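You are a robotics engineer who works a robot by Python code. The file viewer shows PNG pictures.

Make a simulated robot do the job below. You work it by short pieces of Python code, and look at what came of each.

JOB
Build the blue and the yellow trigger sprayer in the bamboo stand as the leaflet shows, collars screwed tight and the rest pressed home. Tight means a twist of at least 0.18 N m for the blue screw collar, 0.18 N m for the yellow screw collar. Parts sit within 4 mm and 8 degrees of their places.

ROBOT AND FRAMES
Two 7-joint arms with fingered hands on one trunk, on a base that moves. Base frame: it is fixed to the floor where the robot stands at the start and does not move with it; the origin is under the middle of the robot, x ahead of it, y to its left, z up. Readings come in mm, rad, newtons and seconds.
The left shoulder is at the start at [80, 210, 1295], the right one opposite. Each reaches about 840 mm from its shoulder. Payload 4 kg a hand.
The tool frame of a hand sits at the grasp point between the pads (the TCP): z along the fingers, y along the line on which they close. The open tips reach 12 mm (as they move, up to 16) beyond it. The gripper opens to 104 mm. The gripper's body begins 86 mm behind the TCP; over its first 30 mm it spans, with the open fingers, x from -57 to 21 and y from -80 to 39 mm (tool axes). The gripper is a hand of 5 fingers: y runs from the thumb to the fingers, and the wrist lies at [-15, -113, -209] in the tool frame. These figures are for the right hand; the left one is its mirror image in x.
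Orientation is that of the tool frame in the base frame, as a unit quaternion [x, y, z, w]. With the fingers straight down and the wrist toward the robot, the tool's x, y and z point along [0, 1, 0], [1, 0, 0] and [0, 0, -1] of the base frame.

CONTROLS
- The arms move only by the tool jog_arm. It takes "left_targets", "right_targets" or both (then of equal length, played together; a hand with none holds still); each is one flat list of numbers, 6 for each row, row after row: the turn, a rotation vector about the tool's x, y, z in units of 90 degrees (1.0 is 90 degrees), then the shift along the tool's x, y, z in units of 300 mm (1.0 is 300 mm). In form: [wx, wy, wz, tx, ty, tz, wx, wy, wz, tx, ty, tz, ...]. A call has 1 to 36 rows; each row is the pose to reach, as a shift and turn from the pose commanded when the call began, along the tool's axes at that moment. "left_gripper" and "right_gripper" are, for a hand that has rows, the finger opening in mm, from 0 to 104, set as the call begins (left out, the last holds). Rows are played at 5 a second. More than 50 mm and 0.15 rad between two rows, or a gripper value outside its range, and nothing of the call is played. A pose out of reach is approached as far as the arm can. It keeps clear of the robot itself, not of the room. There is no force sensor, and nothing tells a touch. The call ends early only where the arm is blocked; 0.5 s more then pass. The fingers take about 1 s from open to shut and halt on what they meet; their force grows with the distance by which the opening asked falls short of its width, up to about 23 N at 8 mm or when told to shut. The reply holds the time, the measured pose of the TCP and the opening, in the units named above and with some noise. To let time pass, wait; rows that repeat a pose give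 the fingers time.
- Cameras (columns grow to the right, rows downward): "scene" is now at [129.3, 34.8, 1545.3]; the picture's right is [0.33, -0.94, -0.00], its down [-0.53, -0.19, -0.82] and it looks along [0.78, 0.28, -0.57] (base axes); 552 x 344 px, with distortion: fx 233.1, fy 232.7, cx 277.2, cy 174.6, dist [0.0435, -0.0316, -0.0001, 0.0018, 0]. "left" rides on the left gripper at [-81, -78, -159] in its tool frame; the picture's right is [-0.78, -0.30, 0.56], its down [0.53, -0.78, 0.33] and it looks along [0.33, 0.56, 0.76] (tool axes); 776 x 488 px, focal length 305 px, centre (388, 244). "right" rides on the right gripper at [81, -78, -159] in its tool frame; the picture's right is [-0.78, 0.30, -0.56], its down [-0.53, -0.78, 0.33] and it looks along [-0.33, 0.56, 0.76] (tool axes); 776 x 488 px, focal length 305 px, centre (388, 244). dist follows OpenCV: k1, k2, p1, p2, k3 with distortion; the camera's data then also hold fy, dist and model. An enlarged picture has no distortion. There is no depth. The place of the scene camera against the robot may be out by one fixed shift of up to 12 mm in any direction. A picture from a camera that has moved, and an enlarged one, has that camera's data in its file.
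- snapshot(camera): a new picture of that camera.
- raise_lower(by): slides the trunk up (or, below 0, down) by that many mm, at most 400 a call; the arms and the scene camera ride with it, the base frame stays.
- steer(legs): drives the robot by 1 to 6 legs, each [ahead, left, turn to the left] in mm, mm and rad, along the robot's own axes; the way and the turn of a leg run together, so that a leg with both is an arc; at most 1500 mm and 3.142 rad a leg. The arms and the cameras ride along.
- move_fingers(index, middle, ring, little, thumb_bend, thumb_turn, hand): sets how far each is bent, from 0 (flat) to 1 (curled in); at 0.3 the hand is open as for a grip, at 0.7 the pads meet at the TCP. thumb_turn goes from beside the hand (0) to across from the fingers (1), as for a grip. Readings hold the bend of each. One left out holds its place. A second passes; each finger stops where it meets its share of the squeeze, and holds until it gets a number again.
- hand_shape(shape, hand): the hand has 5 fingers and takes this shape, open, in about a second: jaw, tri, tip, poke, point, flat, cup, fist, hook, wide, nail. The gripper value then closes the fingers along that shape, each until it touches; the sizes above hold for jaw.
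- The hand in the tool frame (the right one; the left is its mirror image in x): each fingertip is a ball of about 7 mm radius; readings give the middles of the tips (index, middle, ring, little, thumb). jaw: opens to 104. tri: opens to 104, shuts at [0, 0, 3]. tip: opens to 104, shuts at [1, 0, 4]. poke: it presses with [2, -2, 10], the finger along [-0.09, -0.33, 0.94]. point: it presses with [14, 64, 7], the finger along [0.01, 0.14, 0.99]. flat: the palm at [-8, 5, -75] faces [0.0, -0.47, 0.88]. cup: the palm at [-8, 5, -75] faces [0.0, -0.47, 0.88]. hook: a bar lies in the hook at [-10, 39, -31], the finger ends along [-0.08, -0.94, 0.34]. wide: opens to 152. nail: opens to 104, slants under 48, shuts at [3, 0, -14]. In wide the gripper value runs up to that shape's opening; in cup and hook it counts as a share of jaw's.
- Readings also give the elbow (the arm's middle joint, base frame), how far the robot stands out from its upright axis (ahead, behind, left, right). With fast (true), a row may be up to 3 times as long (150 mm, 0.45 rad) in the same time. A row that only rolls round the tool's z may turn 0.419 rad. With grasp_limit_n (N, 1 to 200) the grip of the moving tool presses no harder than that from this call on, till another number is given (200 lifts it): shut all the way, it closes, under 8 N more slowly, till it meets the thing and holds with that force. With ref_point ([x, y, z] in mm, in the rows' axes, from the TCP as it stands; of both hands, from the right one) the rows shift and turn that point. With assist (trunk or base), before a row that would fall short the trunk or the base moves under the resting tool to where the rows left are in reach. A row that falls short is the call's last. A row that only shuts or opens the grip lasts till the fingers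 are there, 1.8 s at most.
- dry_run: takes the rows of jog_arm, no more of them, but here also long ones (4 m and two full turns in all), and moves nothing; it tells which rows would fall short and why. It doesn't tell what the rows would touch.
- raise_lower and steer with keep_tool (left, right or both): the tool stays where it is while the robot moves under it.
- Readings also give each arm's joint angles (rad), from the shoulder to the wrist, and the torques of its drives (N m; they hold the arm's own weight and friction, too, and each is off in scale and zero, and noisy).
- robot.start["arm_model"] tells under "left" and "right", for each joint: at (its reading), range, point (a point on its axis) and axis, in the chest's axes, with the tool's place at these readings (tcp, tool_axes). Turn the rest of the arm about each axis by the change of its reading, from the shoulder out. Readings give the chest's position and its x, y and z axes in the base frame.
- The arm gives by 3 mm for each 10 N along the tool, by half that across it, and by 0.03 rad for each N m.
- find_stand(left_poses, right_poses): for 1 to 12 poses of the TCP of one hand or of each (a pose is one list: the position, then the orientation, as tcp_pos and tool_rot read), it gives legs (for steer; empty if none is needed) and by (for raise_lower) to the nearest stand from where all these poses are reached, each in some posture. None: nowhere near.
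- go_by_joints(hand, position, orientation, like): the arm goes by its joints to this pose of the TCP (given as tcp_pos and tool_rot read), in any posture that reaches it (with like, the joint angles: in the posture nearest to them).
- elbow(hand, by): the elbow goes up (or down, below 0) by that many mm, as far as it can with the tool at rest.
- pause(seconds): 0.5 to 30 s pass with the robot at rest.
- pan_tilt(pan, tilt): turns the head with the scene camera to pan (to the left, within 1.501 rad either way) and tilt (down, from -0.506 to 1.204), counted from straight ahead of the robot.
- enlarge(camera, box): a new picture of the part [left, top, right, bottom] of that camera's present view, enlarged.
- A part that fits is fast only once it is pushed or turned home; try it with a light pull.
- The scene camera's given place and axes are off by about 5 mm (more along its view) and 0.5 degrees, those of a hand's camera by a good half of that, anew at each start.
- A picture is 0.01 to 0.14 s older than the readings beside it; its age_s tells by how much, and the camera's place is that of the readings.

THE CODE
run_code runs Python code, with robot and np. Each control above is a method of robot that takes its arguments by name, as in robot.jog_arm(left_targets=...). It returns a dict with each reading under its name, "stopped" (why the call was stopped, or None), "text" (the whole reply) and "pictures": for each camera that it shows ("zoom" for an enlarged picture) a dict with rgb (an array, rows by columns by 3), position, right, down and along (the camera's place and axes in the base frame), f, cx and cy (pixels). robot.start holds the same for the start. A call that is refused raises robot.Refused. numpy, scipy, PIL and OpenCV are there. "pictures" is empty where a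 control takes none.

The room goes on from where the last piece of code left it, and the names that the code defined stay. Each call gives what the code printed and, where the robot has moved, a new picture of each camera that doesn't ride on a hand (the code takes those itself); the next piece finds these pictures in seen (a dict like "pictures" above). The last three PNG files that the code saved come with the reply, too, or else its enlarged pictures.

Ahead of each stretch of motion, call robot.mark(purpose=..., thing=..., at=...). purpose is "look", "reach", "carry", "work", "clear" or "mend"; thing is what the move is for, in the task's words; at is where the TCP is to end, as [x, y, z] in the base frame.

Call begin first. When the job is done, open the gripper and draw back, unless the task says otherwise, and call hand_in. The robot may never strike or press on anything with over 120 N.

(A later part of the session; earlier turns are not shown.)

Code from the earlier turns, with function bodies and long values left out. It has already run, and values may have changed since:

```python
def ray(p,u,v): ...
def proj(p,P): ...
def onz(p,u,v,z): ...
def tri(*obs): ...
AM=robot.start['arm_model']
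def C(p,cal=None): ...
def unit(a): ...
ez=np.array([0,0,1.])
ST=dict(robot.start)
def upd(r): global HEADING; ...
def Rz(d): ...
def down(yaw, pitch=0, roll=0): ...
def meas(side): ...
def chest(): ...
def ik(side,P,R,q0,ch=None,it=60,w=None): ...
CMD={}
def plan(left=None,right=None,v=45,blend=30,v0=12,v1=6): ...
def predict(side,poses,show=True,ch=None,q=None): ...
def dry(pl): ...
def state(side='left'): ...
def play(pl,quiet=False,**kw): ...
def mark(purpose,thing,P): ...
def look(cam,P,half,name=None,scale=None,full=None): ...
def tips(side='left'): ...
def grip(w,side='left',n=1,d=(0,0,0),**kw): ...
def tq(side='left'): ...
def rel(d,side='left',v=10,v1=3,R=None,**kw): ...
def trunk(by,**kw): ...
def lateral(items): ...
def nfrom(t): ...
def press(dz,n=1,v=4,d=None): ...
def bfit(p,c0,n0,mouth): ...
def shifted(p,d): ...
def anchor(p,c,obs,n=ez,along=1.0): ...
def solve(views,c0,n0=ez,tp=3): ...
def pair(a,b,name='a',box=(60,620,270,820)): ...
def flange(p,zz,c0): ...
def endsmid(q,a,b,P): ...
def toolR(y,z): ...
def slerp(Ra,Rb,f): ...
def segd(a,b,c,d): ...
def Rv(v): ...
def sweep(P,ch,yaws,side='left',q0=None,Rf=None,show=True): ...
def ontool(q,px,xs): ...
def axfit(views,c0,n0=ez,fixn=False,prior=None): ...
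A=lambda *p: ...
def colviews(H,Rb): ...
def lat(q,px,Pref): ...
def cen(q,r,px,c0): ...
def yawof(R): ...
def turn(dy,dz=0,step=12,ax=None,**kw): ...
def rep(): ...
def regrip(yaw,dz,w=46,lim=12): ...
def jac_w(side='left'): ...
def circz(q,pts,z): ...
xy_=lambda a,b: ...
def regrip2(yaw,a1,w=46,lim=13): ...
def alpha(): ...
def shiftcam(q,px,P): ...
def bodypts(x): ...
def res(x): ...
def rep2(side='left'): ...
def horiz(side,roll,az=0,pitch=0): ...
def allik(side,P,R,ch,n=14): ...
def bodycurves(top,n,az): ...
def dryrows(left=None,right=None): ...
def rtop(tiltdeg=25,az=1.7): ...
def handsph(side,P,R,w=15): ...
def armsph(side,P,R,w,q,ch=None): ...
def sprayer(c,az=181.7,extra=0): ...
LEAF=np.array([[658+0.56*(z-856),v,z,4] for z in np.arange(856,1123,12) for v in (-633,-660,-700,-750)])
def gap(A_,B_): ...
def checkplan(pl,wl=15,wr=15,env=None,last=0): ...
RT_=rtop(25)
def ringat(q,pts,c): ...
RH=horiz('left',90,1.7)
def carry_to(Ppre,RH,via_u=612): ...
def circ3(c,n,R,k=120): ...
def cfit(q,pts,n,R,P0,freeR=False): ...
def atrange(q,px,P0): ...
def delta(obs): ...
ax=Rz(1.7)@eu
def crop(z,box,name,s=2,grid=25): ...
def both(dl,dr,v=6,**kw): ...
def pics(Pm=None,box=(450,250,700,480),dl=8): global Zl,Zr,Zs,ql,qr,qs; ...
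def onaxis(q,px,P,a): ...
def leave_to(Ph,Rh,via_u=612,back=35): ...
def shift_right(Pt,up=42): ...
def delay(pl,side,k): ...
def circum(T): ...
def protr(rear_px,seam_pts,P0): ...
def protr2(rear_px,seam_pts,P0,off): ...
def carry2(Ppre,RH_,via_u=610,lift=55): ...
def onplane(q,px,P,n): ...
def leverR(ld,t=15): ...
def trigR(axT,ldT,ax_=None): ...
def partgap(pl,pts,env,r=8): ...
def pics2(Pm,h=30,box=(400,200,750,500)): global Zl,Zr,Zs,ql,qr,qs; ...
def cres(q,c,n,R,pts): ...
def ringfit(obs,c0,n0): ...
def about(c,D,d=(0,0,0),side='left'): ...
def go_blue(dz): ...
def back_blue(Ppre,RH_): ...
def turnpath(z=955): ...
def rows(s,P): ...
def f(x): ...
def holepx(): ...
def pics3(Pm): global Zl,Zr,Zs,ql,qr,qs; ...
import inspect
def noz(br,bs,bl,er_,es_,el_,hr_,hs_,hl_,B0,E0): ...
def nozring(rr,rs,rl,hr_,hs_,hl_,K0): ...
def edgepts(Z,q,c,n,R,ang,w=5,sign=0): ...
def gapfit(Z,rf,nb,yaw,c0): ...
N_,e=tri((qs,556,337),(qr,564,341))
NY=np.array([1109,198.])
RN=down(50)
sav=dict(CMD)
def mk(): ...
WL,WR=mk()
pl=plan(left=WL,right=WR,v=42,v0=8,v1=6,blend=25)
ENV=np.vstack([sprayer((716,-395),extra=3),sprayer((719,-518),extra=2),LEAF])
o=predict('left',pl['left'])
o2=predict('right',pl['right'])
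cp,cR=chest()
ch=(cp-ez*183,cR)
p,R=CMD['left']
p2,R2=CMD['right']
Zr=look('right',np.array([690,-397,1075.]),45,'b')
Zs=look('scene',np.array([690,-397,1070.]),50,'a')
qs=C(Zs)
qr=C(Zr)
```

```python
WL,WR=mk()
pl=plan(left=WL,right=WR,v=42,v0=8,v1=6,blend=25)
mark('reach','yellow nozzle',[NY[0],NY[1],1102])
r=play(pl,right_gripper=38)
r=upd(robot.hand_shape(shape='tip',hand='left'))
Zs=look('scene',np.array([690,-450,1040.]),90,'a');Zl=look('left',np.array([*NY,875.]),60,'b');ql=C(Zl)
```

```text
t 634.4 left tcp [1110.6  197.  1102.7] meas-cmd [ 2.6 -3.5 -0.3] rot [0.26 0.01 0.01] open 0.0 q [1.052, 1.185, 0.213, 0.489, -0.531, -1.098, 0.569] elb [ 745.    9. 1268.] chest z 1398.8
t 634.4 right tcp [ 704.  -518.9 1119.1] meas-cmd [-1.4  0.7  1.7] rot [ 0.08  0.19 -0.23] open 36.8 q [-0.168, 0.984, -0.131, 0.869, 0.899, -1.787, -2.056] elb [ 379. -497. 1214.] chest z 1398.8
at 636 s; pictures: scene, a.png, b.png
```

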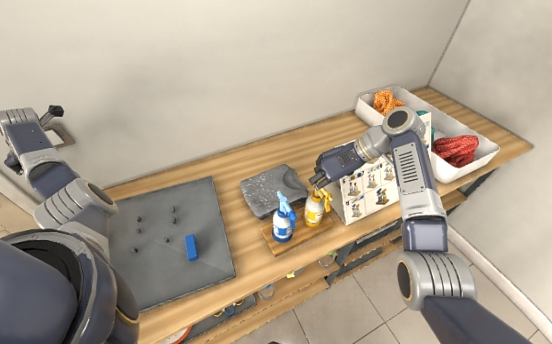

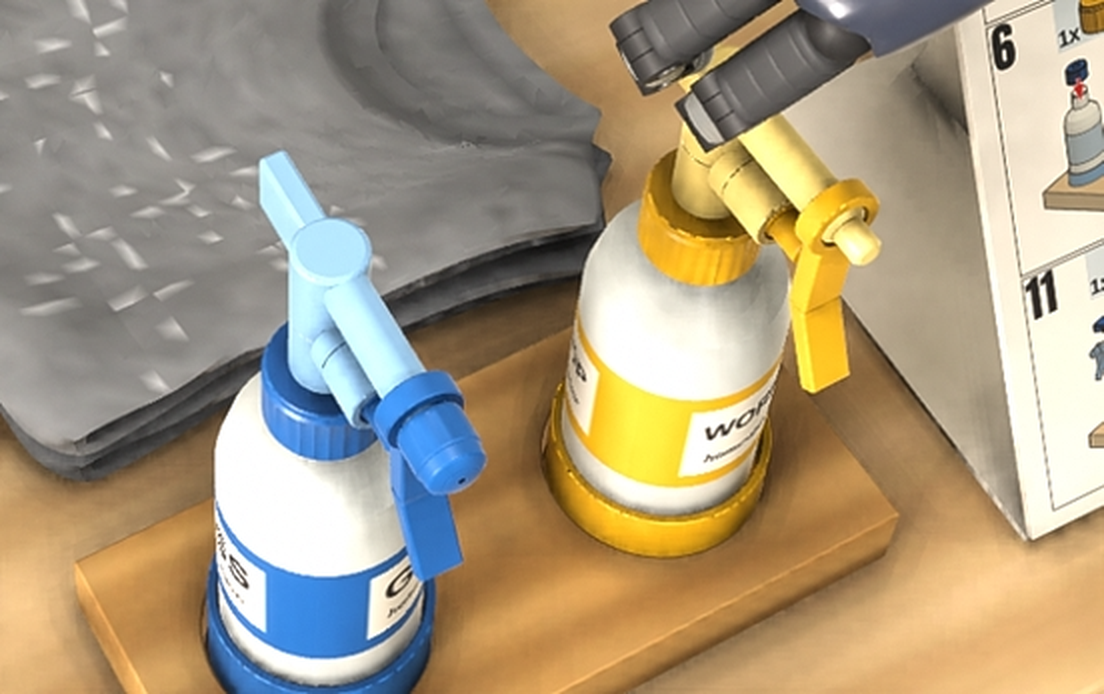

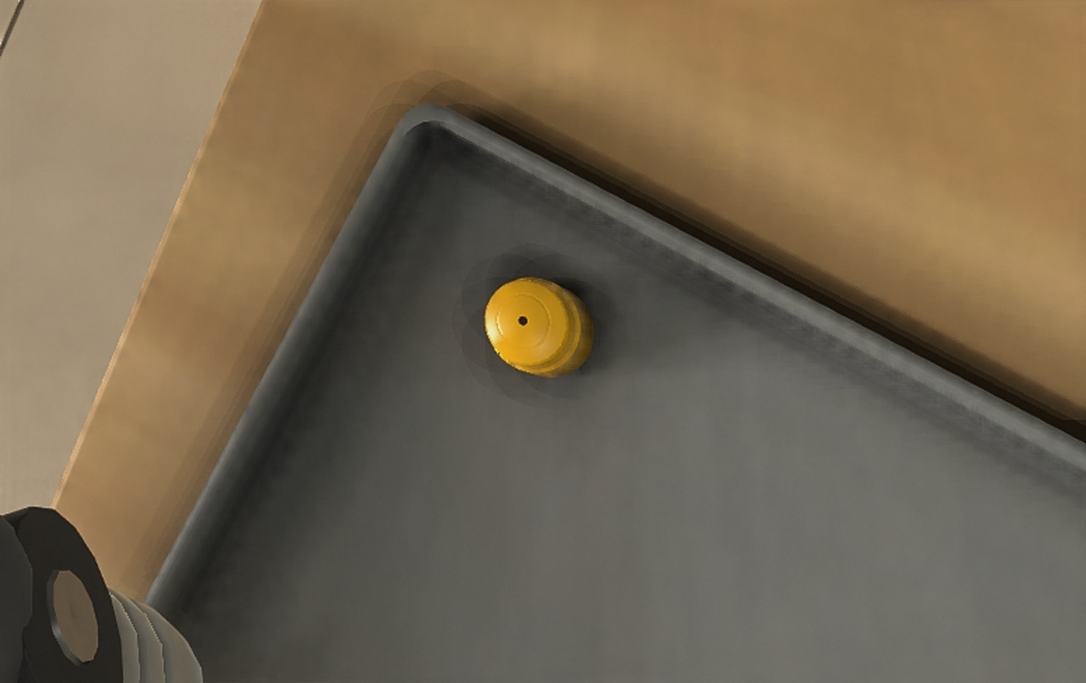

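```python
q1=ql;print(onz(q1,523,320.5,881.5).round(1))
mark('reach','yellow nozzle',[NY[0],NY[1],920])
r=trunk(-183,keep_tool='right');state('left');state('right');print(r['stopped'],ST['left_fingertips'])
Zl=look('left',np.array([*NY,875.]),40,'a');ql=C(Zl)
```

```text
[1111.5  201.   881.5]
trunk moved -183.5999999999999 {'left': array([ 1.2, -2. ,  1.5]), 'right': array([-0. ,  2. ,  1.4])}
t 639.6 left tcp [1109.2  198.5  921.5] meas-cmd [ 1.2 -2.   1.5] rot [0.26 0.01 0.01] open 90.9 q [1.058, 1.183, 0.195, 0.49, -0.517, -1.098, 0.572] elb [ 745.    9. 1087.] chest z 1215.2
t 639.6 right tcp [ 705.4 -517.5 1118.8] meas-cmd [-0.   2.   1.4] rot [ 0.08  0.19 -0.23] open 36.8 q [-0.183, 1.342, -0.096, 0.845, 0.986, -2.016, -1.794] elb [ 425. -521. 1129.] chest z 1215.2
None [[0.7, 58.8, 2.9], [7.8, -3.4, -47.4], [24.6, -6.7, -54.9], [37.7, -8.3, -61.6], [-0.8, -59.1, -0.2]]
at 640 s; pictures: scene, a.png
```

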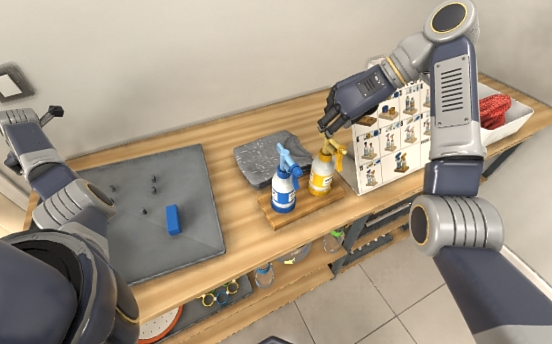

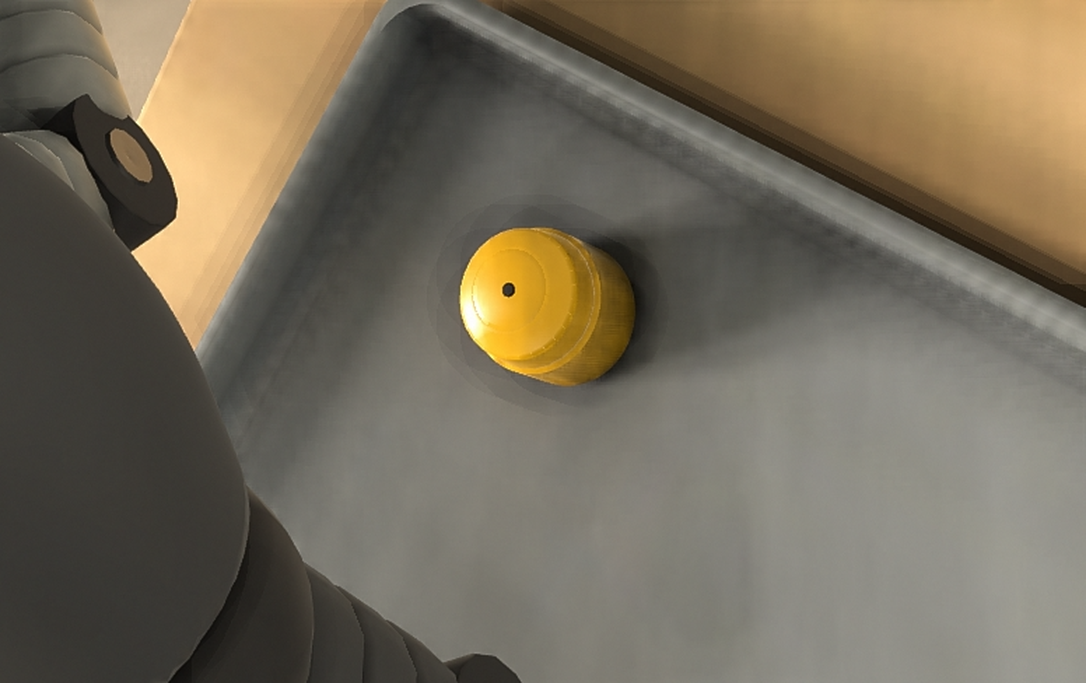

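```python
X,e=tri((q1,523,320.5),(ql,508,290));print(X.round(1),e)
for z in (880,882,884): print(z,onz(ql,508,290,z).round(1))
b=cfit(ql,[(622,272),(635,310),(625,350),(600,377),(570,385)],ez,8.85,np.array([1110,200,866.]));print(b)
print('hole vs base', onaxis(ql,(508,290),b[0],ez))
Xc,e=tri((q1,428,118),(ql,425,2));print('corner',Xc.round(1),e)
for px in ((560,55),(800,180),(1050,315),(300,160),(230,290)): print('rim top',onz(ql,*px,876).round(0))
for px in ((560,90),(800,230),(1050,370)): print('floor edge',onz(ql,*px,866).round(0))
print(tips('left').round(1)[[0,4]])
```

```text
[1112.2  201.   881.8] [0.7, 0.7]
880 [1112.8  202.1  880. ]
882 [1112.9  200.9  882. ]
884 [1113.   199.7  884. ]
(array([1112.86,  200.73,  866.26]), 8.85, np.float64(1.2810250641035004))
hole vs base (np.float64(16.046476971209817), array([0.07, 0.  , 0.  ]))
corner [1142.1  236.9  871.9] [0.9, 0.9]
rim top [1142.  211.  876.]
rim top [1138.  175.  876.]
rim top [1134.  144.  876.]
rim top [1116.  242.  876.]
rim top [1097.  244.  876.]
floor edge [1139.  215.  866.]
floor edge [1133.  177.  866.]
floor edge [1129.  145.  866.]
[[1146.4  244.   918.8]
 [1071.8  152.7  921.5]]
at 640 s; pictures: none, as the robot has not moved
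```

```python
NY=np.array([1112.9,200.8]);T0=tq('left')
mark('reach','yellow nozzle',[*NY,878.6])
Pg=np.array([NY[0]-1.3,NY[1]+2.3,879.5])
r=play(plan(left=[(Pg+ez*26,RN),(Pg,RN)],v=9,v0=3,v1=3,blend=6),left_gripper=30)
rep2('left');print(tips('left').round(1)[[0,4]],ST['left_fingertips'])
Zl=look('left',np.array([*NY,875.]),28,'a');ql=C(Zl)
```

```text
t 641.7 left tcp [1113.2  200.5  880.6] meas-cmd [ 1.6 -2.6  1.1] rot [0.26 0.01 0.01] open 28.5 q [1.077, 1.194, 0.18, 0.332, -0.539, -0.967, 0.646] elb [ 744.   12. 1088.] chest z 1215.2
tcp [1113.2  200.5  880.6] m-c [ 1.6 -2.6  1.1] F [-1.3 -0.9  1.4] open 28.5
[[1126.6  216.3  877. ]
 [1100.4  184.8  877.1]] [[-0.1, 20.7, 3.7], [8.1, -3.3, -47.5], [24.6, -6.7, -54.9], [35.4, -8.4, -62.2], [-0.3, -20.3, 3.4]]
at 642 s; pictures: scene, a.png
```

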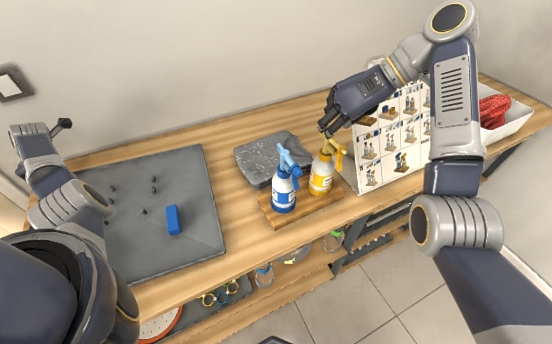

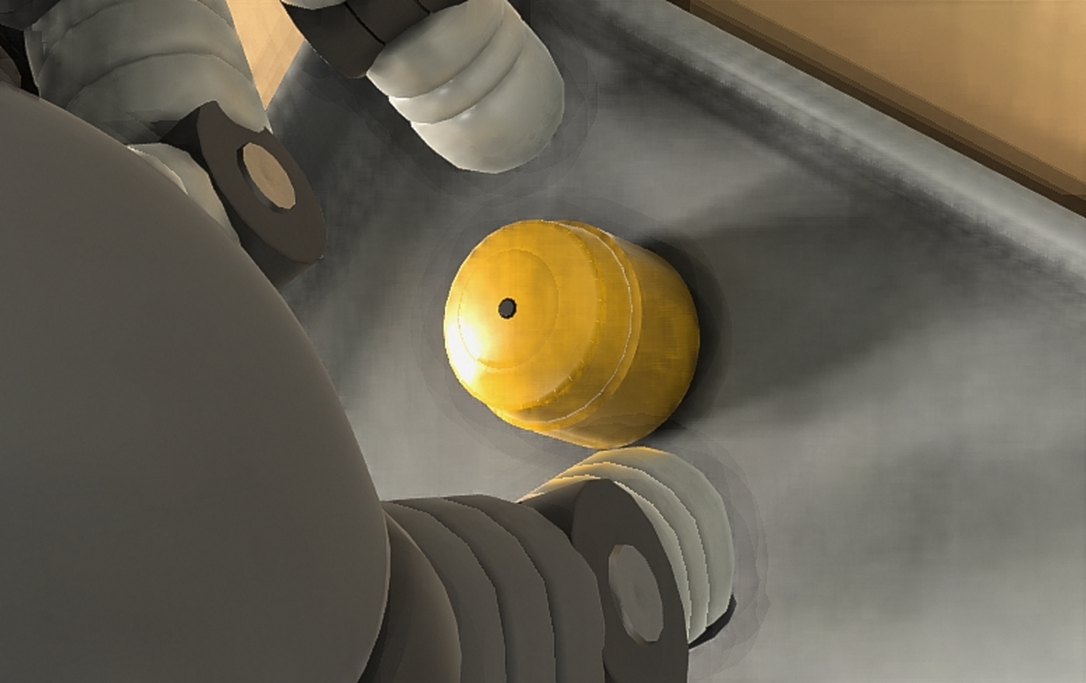

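```python
b=cfit(ql,[(680,275),(699,330),(688,385),(655,428),(610,447)],ez,8.85,np.array([*NY,866.3]));print(b,onaxis(ql,(507,308),b[0],ez))
T=tips('left');print(proj(ql,T[0]),proj(ql,T[4]),7*ql['f']/((T[0]-ql['position'])@ql['along']))
P,R=meas('left');print('base in tool',R.T@(b[0]-P))
for z in (864,866,868): print(z,(R.T@(cfit(ql,[(680,275),(699,330),(688,385),(655,428),(610,447)],ez,8.85,onz(ql,605,342,z),freeR=True)[0]-P)).round(1),cfit(ql,[(680,275),(699,330),(688,385),(655,428),(610,447)],ez,8.85,onz(ql,605,342,z),freeR=True)[1:])
```

```text
(array([1114.61,  200.87,  866.22]), 8.85, np.float64(0.6062321554599679)) (np.float64(15.830418818854522), array([-0.06, -0.01,  0.  ]))
[468.29 128.55] [617.2  563.97] 79.66563282308802
base in tool [-0.88  1.14 14.38]
864 [ 0.2  2.2 16.9] (np.float64(8.885608437783354), np.float64(0.3237596880589443))
866 [-0.7  1.3 14.9] (np.float64(8.783529720756144), np.float64(0.3239363431933597))
868 [-1.7  0.4 12.9] (np.float64(8.681443124873239), np.float64(0.3241073025004669))
at 642 s; pictures: none, as the robot has not moved
```

```python
r=rel([-1.5,1.3,-2.6],v=5,quiet=True);rep2('left')
r=grip(0,'left',grasp_limit_n=10);print(tips('left').round(1)[[0,4]],ST['left_fingertips'])
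Zl=look('left',np.array([*NY,875.]),28,'a');ql=C(Zl)
```

```text
tcp [1112.5  201.2  876.7] m-c [ 2.4 -3.2 -0.2] F [-1.9 -1.1  1.2] open 29.3
t 643.0 left tcp [1112.4  201.6  877.1] meas-cmd [ 2.3 -2.8  0.2] rot [ 0.31 -0.14  0.01] open 13.8 q [1.079, 1.185, 0.18, 0.34, -0.539, -0.965, 0.642] elb [ 740.   16. 1085.] chest z 1215.3
[[1121.8  212.9  872.4]
 [1101.9  189.4  873.8]] [[0.0, 14.7, 4.8], [8.1, -3.3, -47.5], [24.6, -6.7, -54.9], [35.4, -8.4, -62.2], [0.2, -16.1, 3.2]]
at 643 s; pictures: scene, a.png
```

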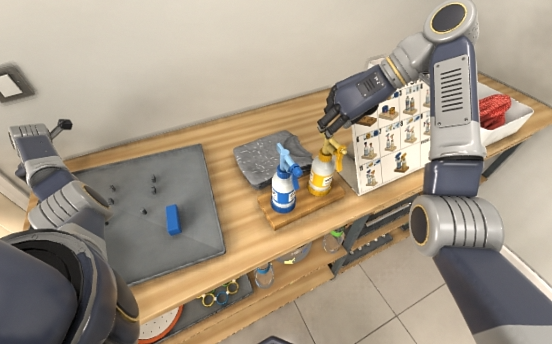

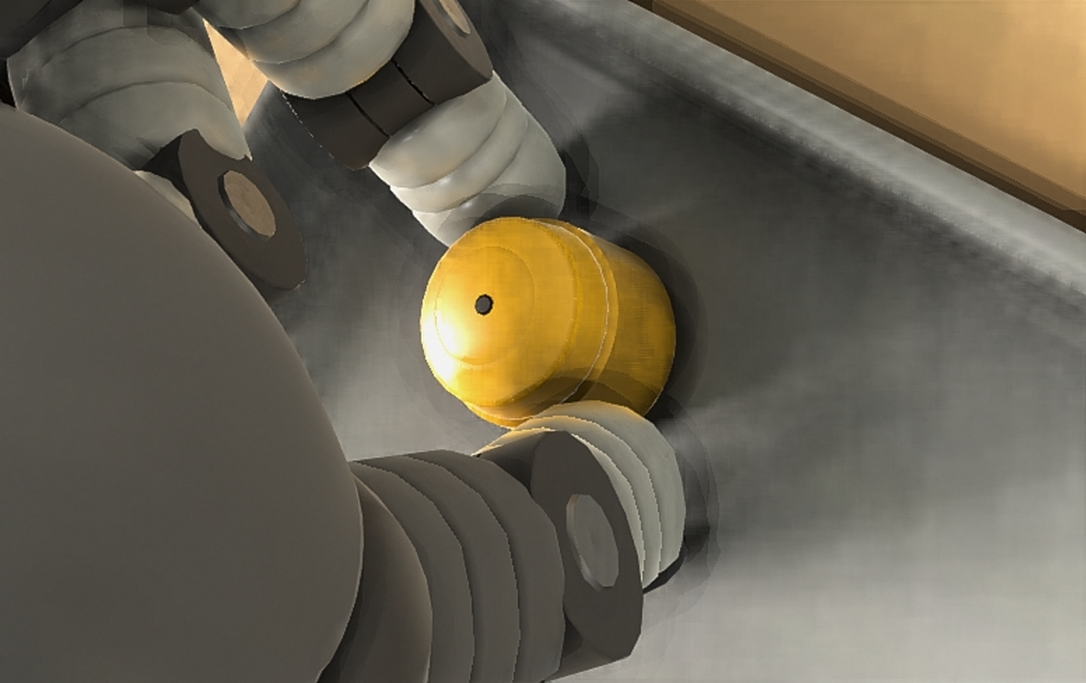

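```python
Zg=Zl;Pg_,Rg_=meas('left')
mark('carry','yellow nozzle',[*NY,1060])
r=trunk(183,keep_tool='right');state('left');state('right');print(r['stopped'],ST['left_fingertips'])
P,R=meas('left');Zl=look('left',P+R[:,2]*3,22,'a');ql=C(Zl)
Zr=look('right',np.array([700,-518,1075.]),50,'b');qr=C(Zr);Zs=look('scene',np.array([690,-518,1070.]),30,'c');qs=C(Zs)
```

```text
trunk moved 181.10000000000014 {'left': array([ 0.9, -2.9, -1.3]), 'right': array([-0.4,  1. ,  1.6])}
t 646.2 left tcp [1111.   201.5 1058.6] meas-cmd [ 0.9 -2.9 -1.3] rot [ 0.21 -0.09  0.12] open 12.7 q [1.079, 1.18, 0.185, 0.351, -0.538, -0.972, 0.637] elb [ 742.   15. 1266.] chest z 1396.4
t 646.2 right tcp [ 705.  -518.5 1119. ] meas-cmd [-0.4  1.   1.6] rot [ 0.08  0.19 -0.23] open 36.8 q [-0.157, 0.988, -0.157, 0.864, 0.922, -1.778, -2.051] elb [ 381. -502. 1216.] chest z 1396.4
None [[-0.2, 13.0, 4.2], [8.3, -2.5, -58.6], [25.3, -5.1, -64.9], [36.6, -4.9, -70.5], [-0.4, -14.1, 3.1]]
at 646 s; pictures: scene, a.png, b.png, c.png
```

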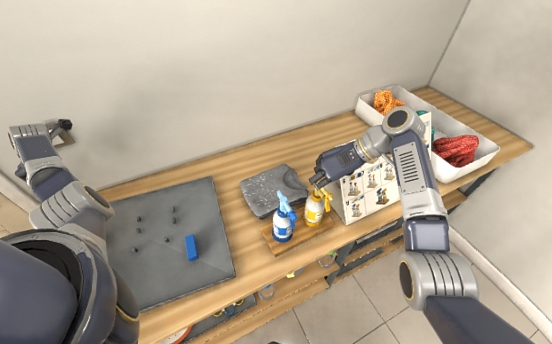

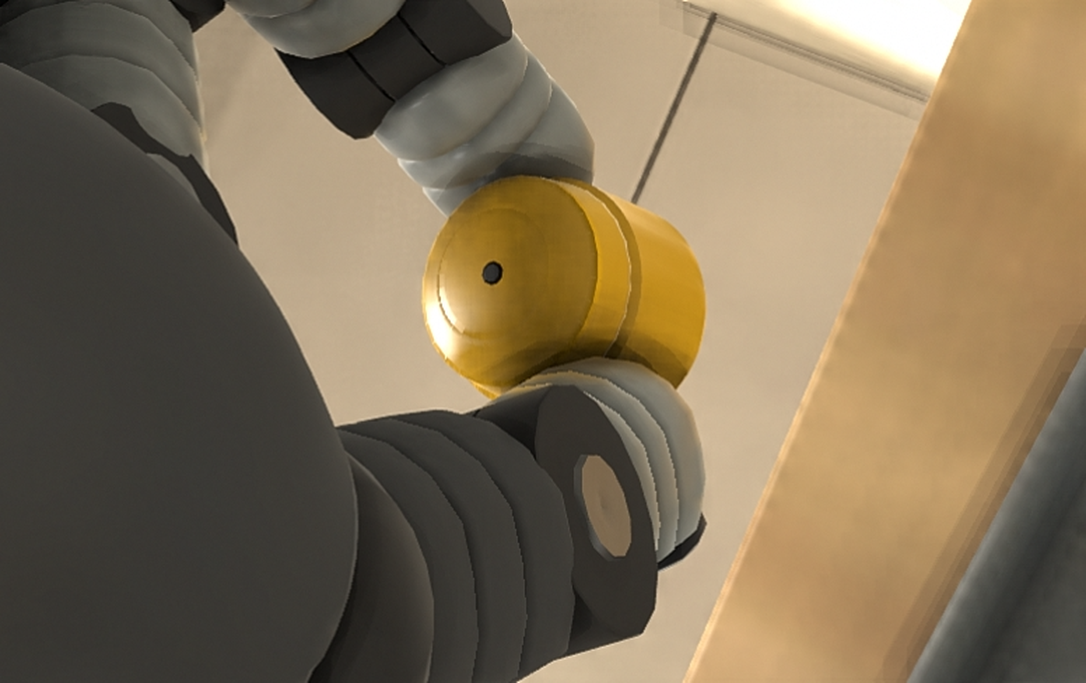

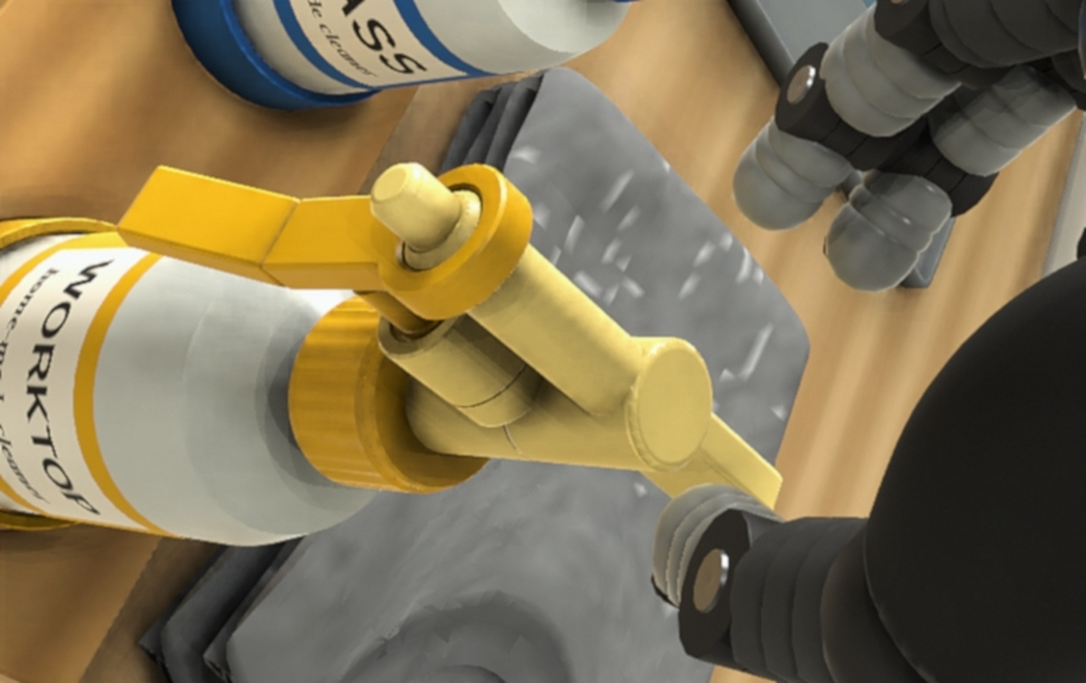

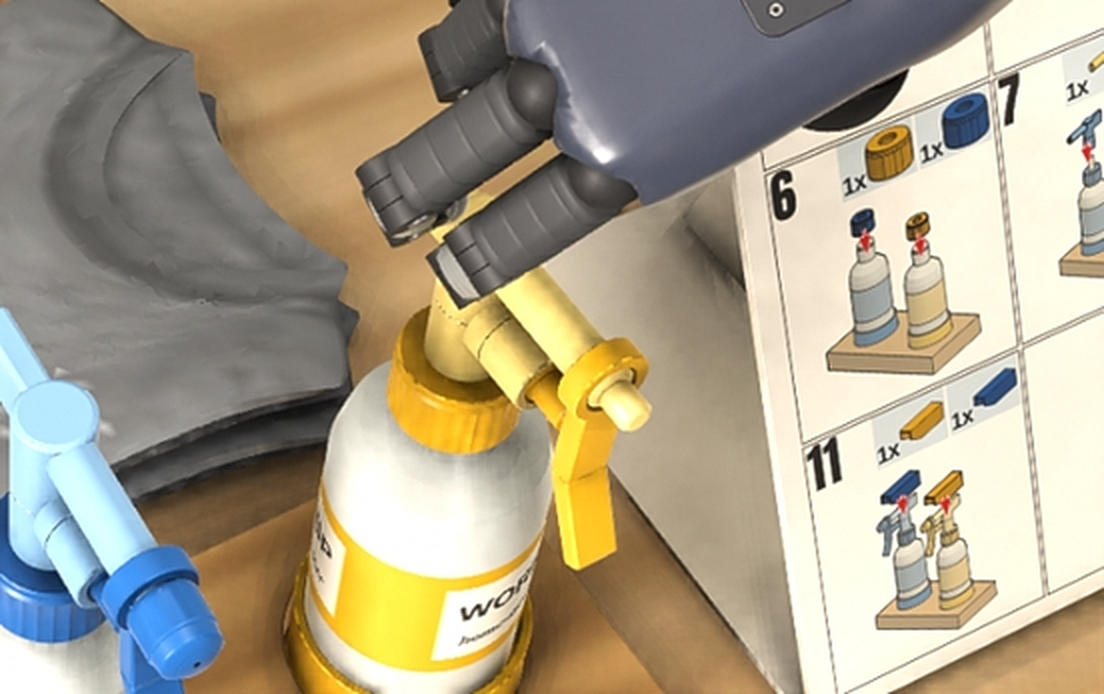

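```python
P,R=meas('left')
bp=[(672,222),(698,262),(705,305),(698,350),(678,386)]
b=cfit(ql,bp,R[:,2],8.85,P+R[:,2]*11);print(R.T@(b[0]-P),b[2])
o,d=ray(ql,491,272)
# hole: on the ray, 15.9 from the base centre
ts=np.linspace(150,220,7001);pts=o+ts[:,None]*d;k=np.argmin(np.abs(np.linalg.norm(pts-b[0],axis=1)-15.9)+(ts>np.linalg.norm(b[0]-o))*99);Hn=pts[k]
nz=R.T@unit(b[0]-Hn);print('hole',R.T@(Hn-P),'axis in tool',nz,np.degrees(np.arccos(nz[2])));Bt=R.T@(b[0]-P)
PegY,e=tri((qr,391,183),(qs,637,415));print('peg',PegY.round(1),e)
top=cfit(qr,[(680,339),(705,365),(711,405),(698,450),(672,470),(645,455),(632,410),(645,360)],ez,10.1,np.array([719,-518,1086.]),freeR=True);print(top,onz(qr,672,403,1085.5))
```

```text
[-2.04  2.88 10.66] 0.7333103200660742
hole [-1.77  3.08 -5.24] axis in tool [-0.02 -0.01  1.  ] 1.2244371847376068
peg [ 659.4 -519.1 1080.5] [0.0, 0.0]
(array([ 719.17, -516.93, 1086.79]), np.float64(9.815526421044465), np.float64(1.1710576201254563)) [ 720.22 -516.24 1085.5 ]
at 646 s; pictures: none, as the robot has not moved
```

```python
ay=unit(np.array([1,np.tan(np.radians(2.0)),0]));RHy=horiz('left',90,2.0)
Ppre=np.array([639.5,-513.3,1083.0]);PRY=np.array([725,-517.3,1077.5])
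Rm1=down(-55); Rm2=slerp(down(-80),RHy,0.45); Rm3=slerp(down(-88),RHy,0.85)
WL=[(np.array([900,-20,1080.]),down(0)),(np.array([690,-228,1080.]),Rm1),(np.array([620,-310,1081.]),Rm2),(np.array([608,-380,1083.]),Rm3),(np.array([610,-492,1083.]),RHy),(Ppre,RHy)]
pl=plan(left=WL,right=[(PRY,RT_)],v=42,v0=8,v1=5,blend=25)
checkplan(pl,14,38,ENV);dry(pl)
```

```text
arm-arm (46, 22, 25) row 32 of 33
left-env (5, 0, 93) row 32 of 33
right-env (7, 2, 61) row 26 of 33
{'left': array([-0.16,  0.43, -1.18,  1.25, -1.19, -1.43,  0.14]), 'right': array([-0.19,  1.02, -0.17,  0.66,  0.91, -1.65, -2.17])}
33 rows; every row is in reach
left fingertips at the last pose, as now bent (base frame): [[715.0, -431.0, 1080.0], [652.0, -427.0, 1089.0], [644.0, -426.0, 1106.0], [639.0, -426.0, 1118.0], [709.0, -404.0, 1081.0]]
right fingertips at the last pose, as now bent (base frame): [[780.0, -382.0, 1071.0], [796.0, -379.0, 1079.0], [792.0, -413.0, 1139.0], [800.0, -413.0, 1150.0], [797.0, -433.0, 1076.0]]
at 646 s; pictures: scene
```

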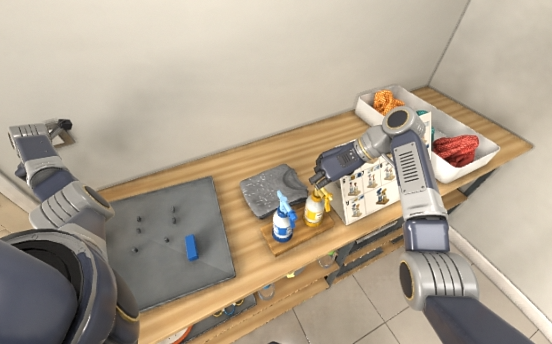

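```python
mark('carry','yellow nozzle',Ppre+[0.7,-3.4,-3])
r=play(pl)
r=grip(0,'right',grasp_limit_n=20);print(tips('right').round(1)[[0,1,4]],ST['left_opening'])
Pm=np.array([654,-519,1080.]);pics3(Pm)
```

```text
t 653.9 left tcp [ 640.7 -517.  1079.8] meas-cmd [ 1.2 -3.7 -3.2] rot [ 0.16 -0.09 -0.08] open 13.4 q [-0.206, 0.396, -1.093, 1.244, -1.243, -1.391, 0.129] elb [ 557. -138. 1116.] chest z 1396.9
t 653.9 right tcp [ 723.7 -516.5 1078.5] meas-cmd [-1.3  0.8  1. ] rot [ 0.19  0.18 -0.21] open 36.8 q [-0.192, 1.005, -0.168, 0.693, 0.908, -1.656, -2.147] elb [ 384. -497. 1220.] chest z 1396.9
t 655.2 right tcp [ 724.  -516.5 1078.4] meas-cmd [-1.   0.8  0.9] rot [ 0.19  0.18 -0.21] open 11.6 q [-0.192, 1.005, -0.166, 0.693, 0.908, -1.656, -2.147] elb [ 384. -497. 1220.] chest z 1396.9
[[ 717.5 -504.1 1071.7]
 [ 733.4 -507.9 1079.4]
 [ 725.7 -534.7 1075.5]] 13.4
at 655 s; pictures: scene, b.png, c.png, a.png
```

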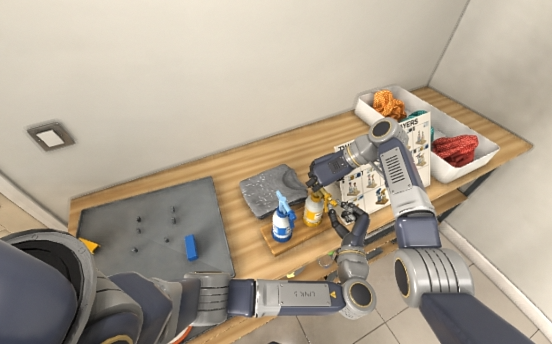

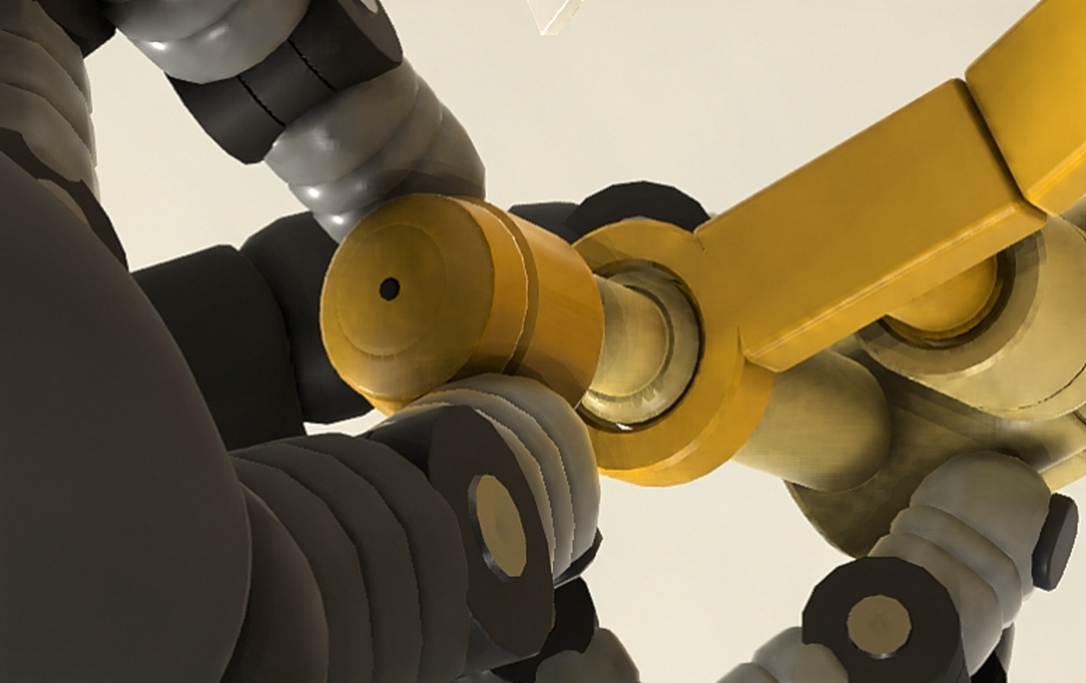

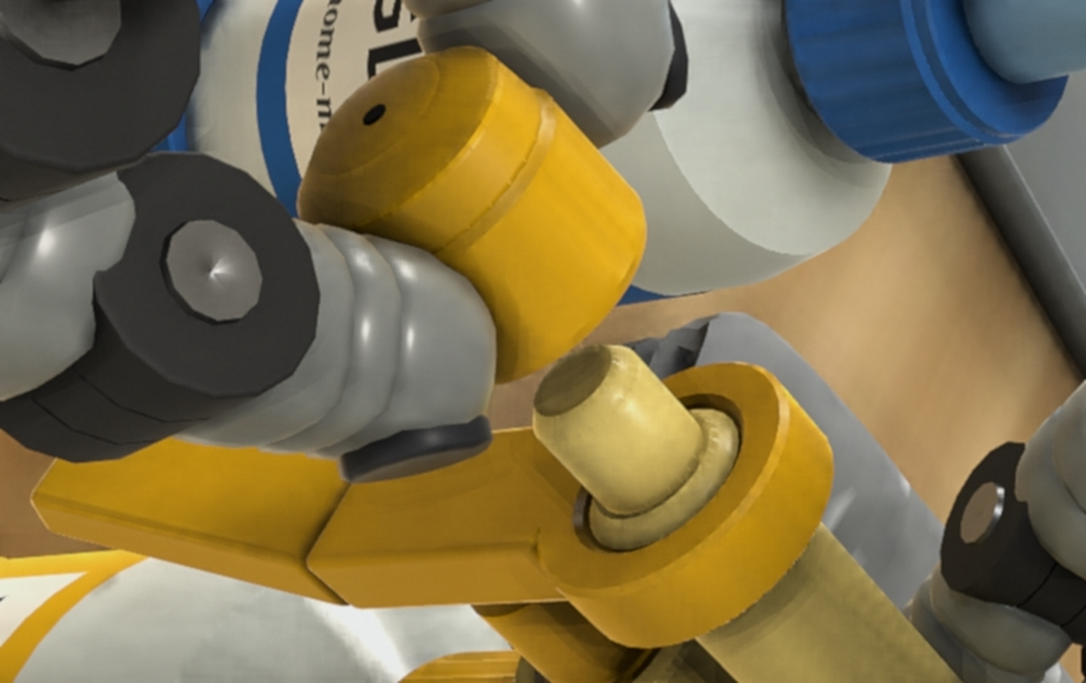

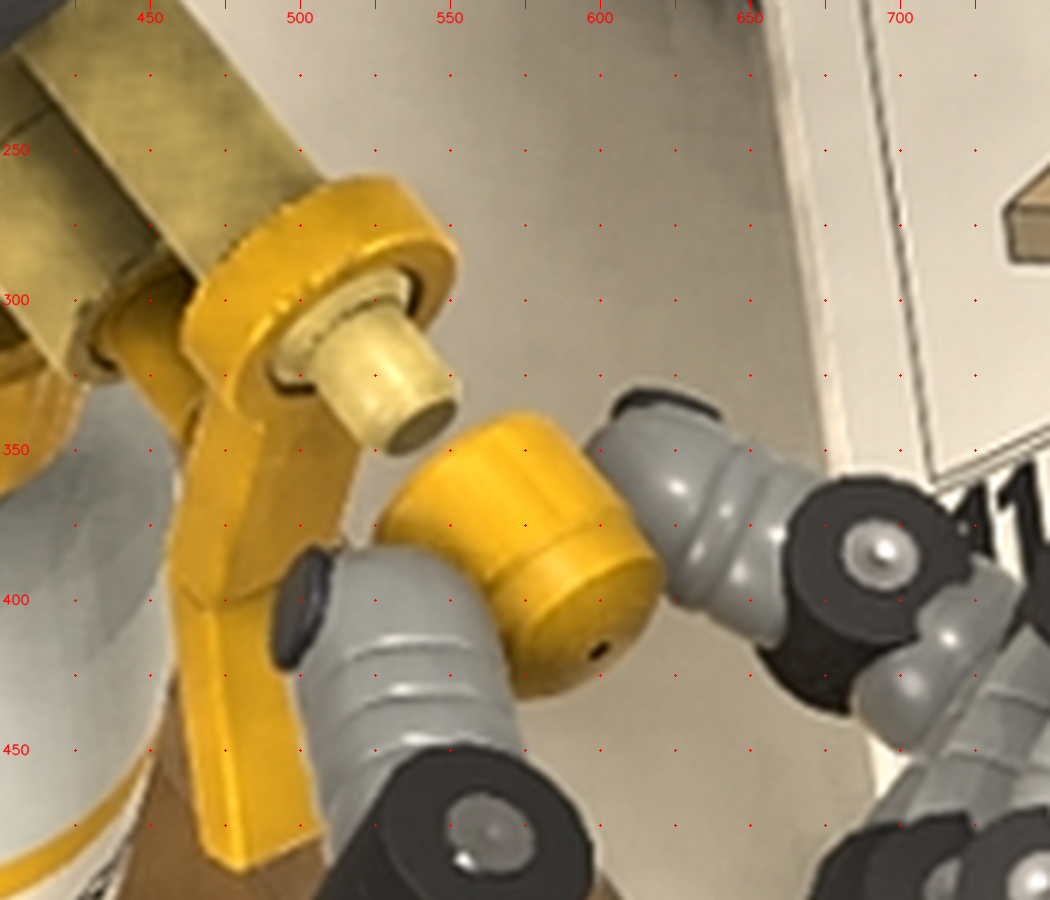

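```python
ax_b=ax.copy();ax=ay.copy()
PegY,e=tri((qr,572,381),(qs,541,342));print(PegY.round(1),e)
noz([(640,205),(644,245),(618,300),(565,353),(505,382)],[(526,377),(540,358),(560,342),(580,338)],[(575,250),(598,285),(604,325),(596,370),(578,404)],
    [(706,409),(738,440),(722,490),(680,528),(620,549)],[(491,320),(505,301),(526,290),(537,294)],[(640,270),(685,298),(698,345),(682,395),(640,421)],(374,115),(599,417),(389,289),PegY-ax*8,PegY+ax*10)
print(tips('right').round(1)[[0,1,4]])
```

```text
[ 658.4 -518.3 1078.3] [0.1, 0.1]
res [2.8, 1.1, 0.9, 1.5, 0.9, 1.8]
base->end (array([18.38, -1.25, -1.95]), array([[ 0.13, -0.15, -0.01],
       [-0.13,  0.05, -0.1 ],
       [-0.  ,  0.1 ,  0.1 ]]))
hole->base (array([16.31,  0.58,  0.18]), array([[ 0.15,  0.07,  0.14],
       [-0.12,  0.06, -0.09],
       [-0.03, -0.13, -0.05]]))
hole->end (array([34.7 , -0.67, -1.79]), array([[ 0.26, -0.09,  0.14],
       [-0.23,  0.12, -0.19],
       [-0.03, -0.03,  0.05]]))
end [ 669.1 -518.2 1078.6] [ 669.  -517.9 1078.6] [ 668.6 -518.6 1077.1]
[[ 717.5 -504.1 1071.7]
 [ 733.4 -507.9 1079.4]
 [ 725.7 -534.7 1075.5]]
at 655 s; pictures: none, as the robot has not moved
```

```python
ax=unit(np.array([1,0.012,0]));T0=tq('left');TR0=tq('right')
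p,R=CMD['left'];p2,R2=CMD['right'];cor=np.array([0,-1.4,-2.1]);R1=Rz(-1.2)@R
mark('work','yellow nozzle',meas('left')[0]+cor+ax*17)
r=play(plan(left=[(p+cor+ax*4,R1),(p+cor+ax*13.5+[0,0.5,0],R1)],right=[(p2-ax*1.5,R2)],v=4,v0=4,v1=2,blend=2),quiet=True)
rep2('left');rep2('right');Pm=PegY+ax*2;pics3(Pm)
```

```text
tcp [ 650.2 -516.8 1078.7] m-c [-2.8 -2.7 -2.2] F [ 5.3  0.2 -0.6] open 13.7
tcp [ 723.3 -515.3 1077.4] m-c [-0.2  2.  -0.1] F [-3.6 -0.6 -0.6] open 9.9
at 657 s; pictures: scene, b.png, c.png, a.png
```

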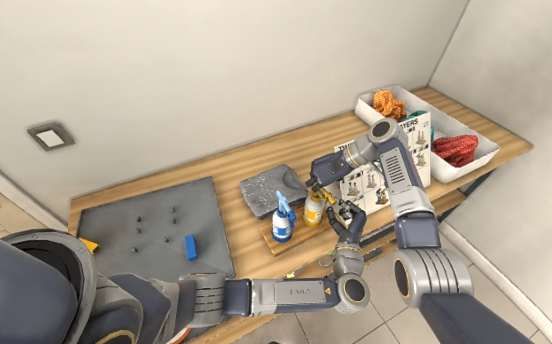

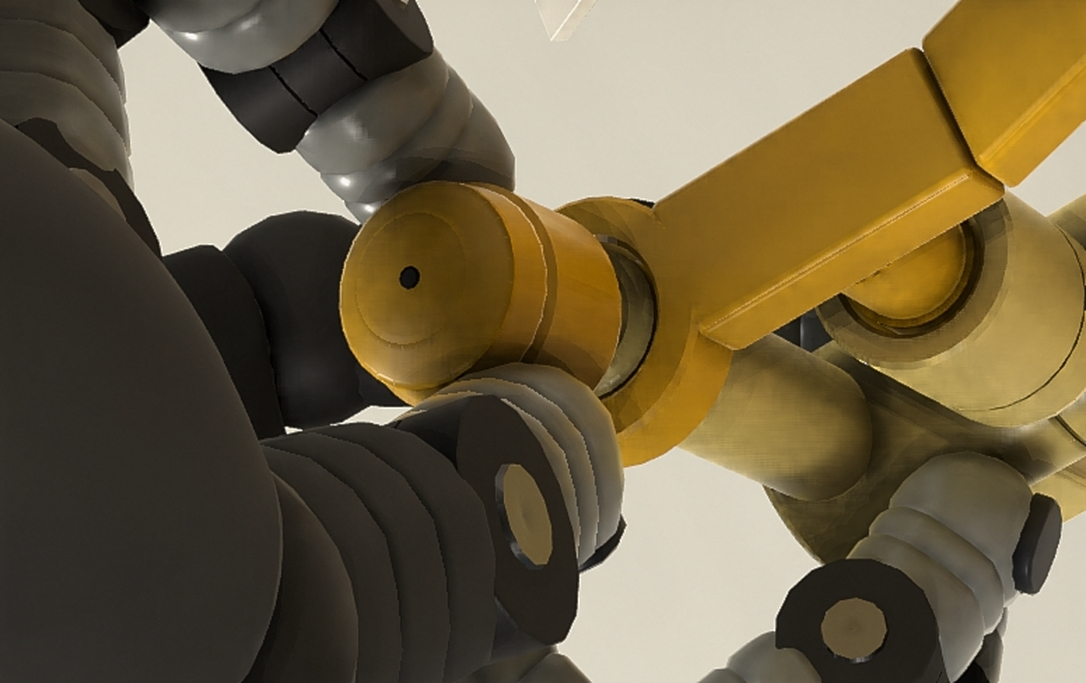

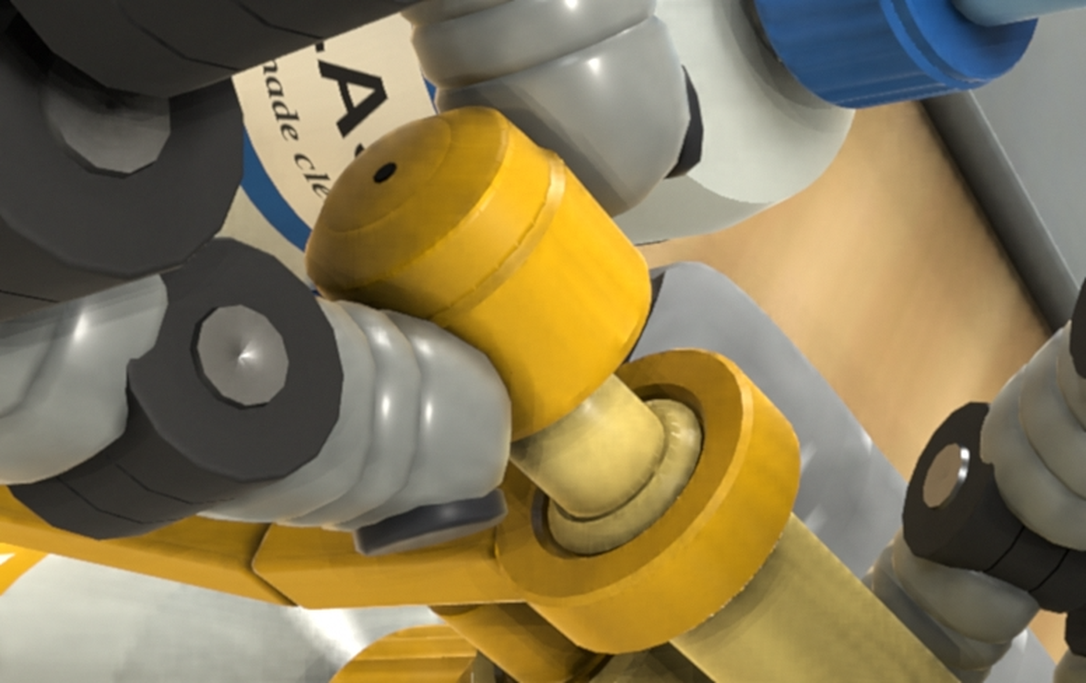

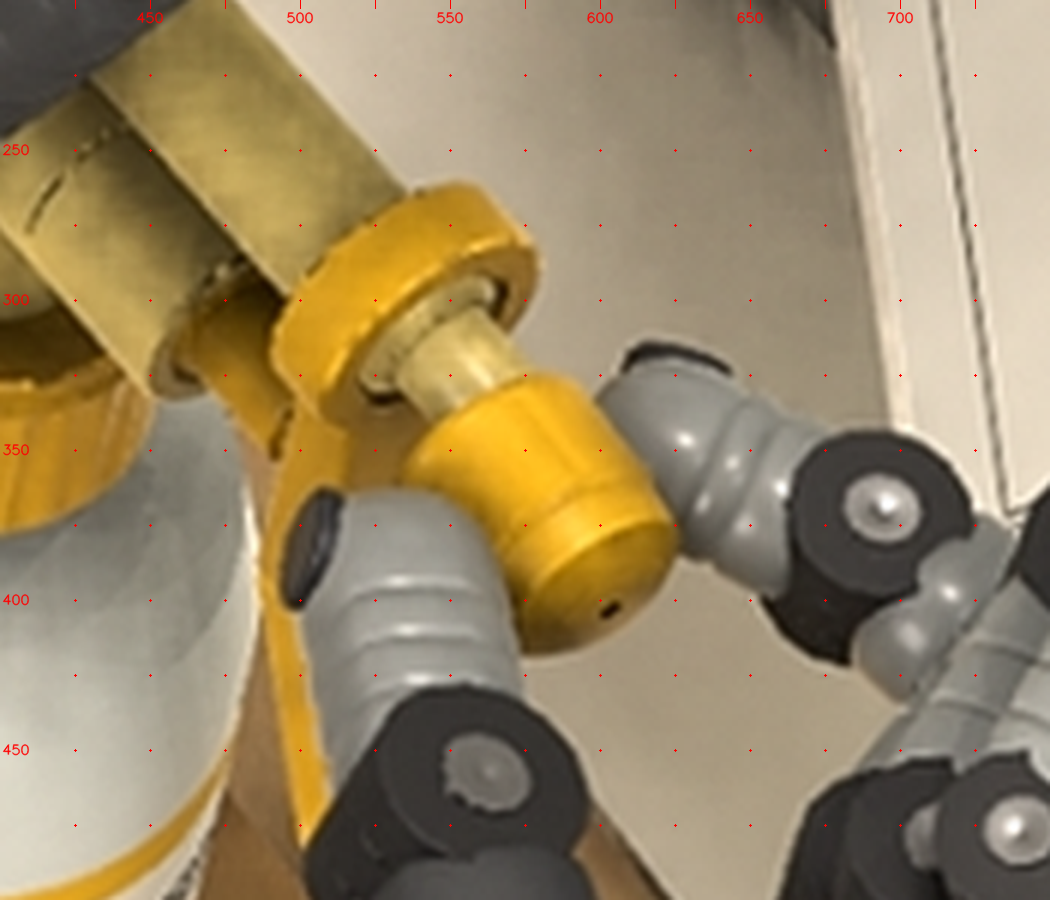

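```python
noz([(645,262),(650,300),(625,355),(575,406),(515,440)],[(535,355),(548,341),(567,327),(585,325)],[(592,235),(615,272),(621,315),(613,360),(595,392)],
    [(668,399),(701,432),(686,485),(640,530),(585,555)],[(521,324),(534,305),(553,292),(564,297)],[(612,245),(642,272),(654,315),(640,362),(605,393)],(384,172),(604,403),(409,277),PegY+ax*1,PegY+ax*11)
print(tips('right').round(1)[[0,1,4]])
```

```text
res [0.9, 1.4, 0.4, 5.2, 1.2, 1.5]
base->end (array([11.24, -2.44,  0.08]), array([[ 0.02, -0.24, -0.15],
       [ 0.01,  0.11, -0.06],
       [-0.03,  0.13,  0.21]]))
hole->base (array([16.41,  0.3 ,  0.04]), array([[ 0.15,  0.18,  0.23],
       [-0.25, -0.18, -0.03],
       [ 0.1 , -0.  , -0.2 ]]))
hole->end (array([27.68, -2.14,  0.12]), array([[ 0.16, -0.07,  0.08],
       [-0.22, -0.06, -0.08],
       [ 0.06,  0.13,  0.  ]]))
end [ 671.6 -520.6 1078.2] [ 670.2 -519.8 1079.6] [ 669.7 -520.  1075.9]
[[ 717.5 -503.6 1069.8]
 [ 733.9 -507.6 1078.5]
 [ 726.5 -530.5 1075.5]]
at 657 s; pictures: none, as the robot has not moved
```

```python
mark('mend','yellow nozzle',meas('left')[0]+[-3,-2,0])
p,R=CMD['left']
r=play(plan(left=[(p-ax*5,R),(p-ax*6+[0,-2.2,0],Rz(1.2)@R)],v=4,v0=4,v1=2,blend=1),quiet=True)
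rep2('left');rep2('right');pics3(Pm)
```

```text
tcp [ 647.1 -520.7 1079.4] m-c [ 0.1 -4.4 -1.5] F [ 2.6 -0.4 -0.4] open 13.7
tcp [ 722.5 -516.6 1077.2] m-c [-1.   0.7 -0.3] F [-1.   0.3 -1.2] open 9.5
at 658 s; pictures: scene, b.png, c.png, a.png
```

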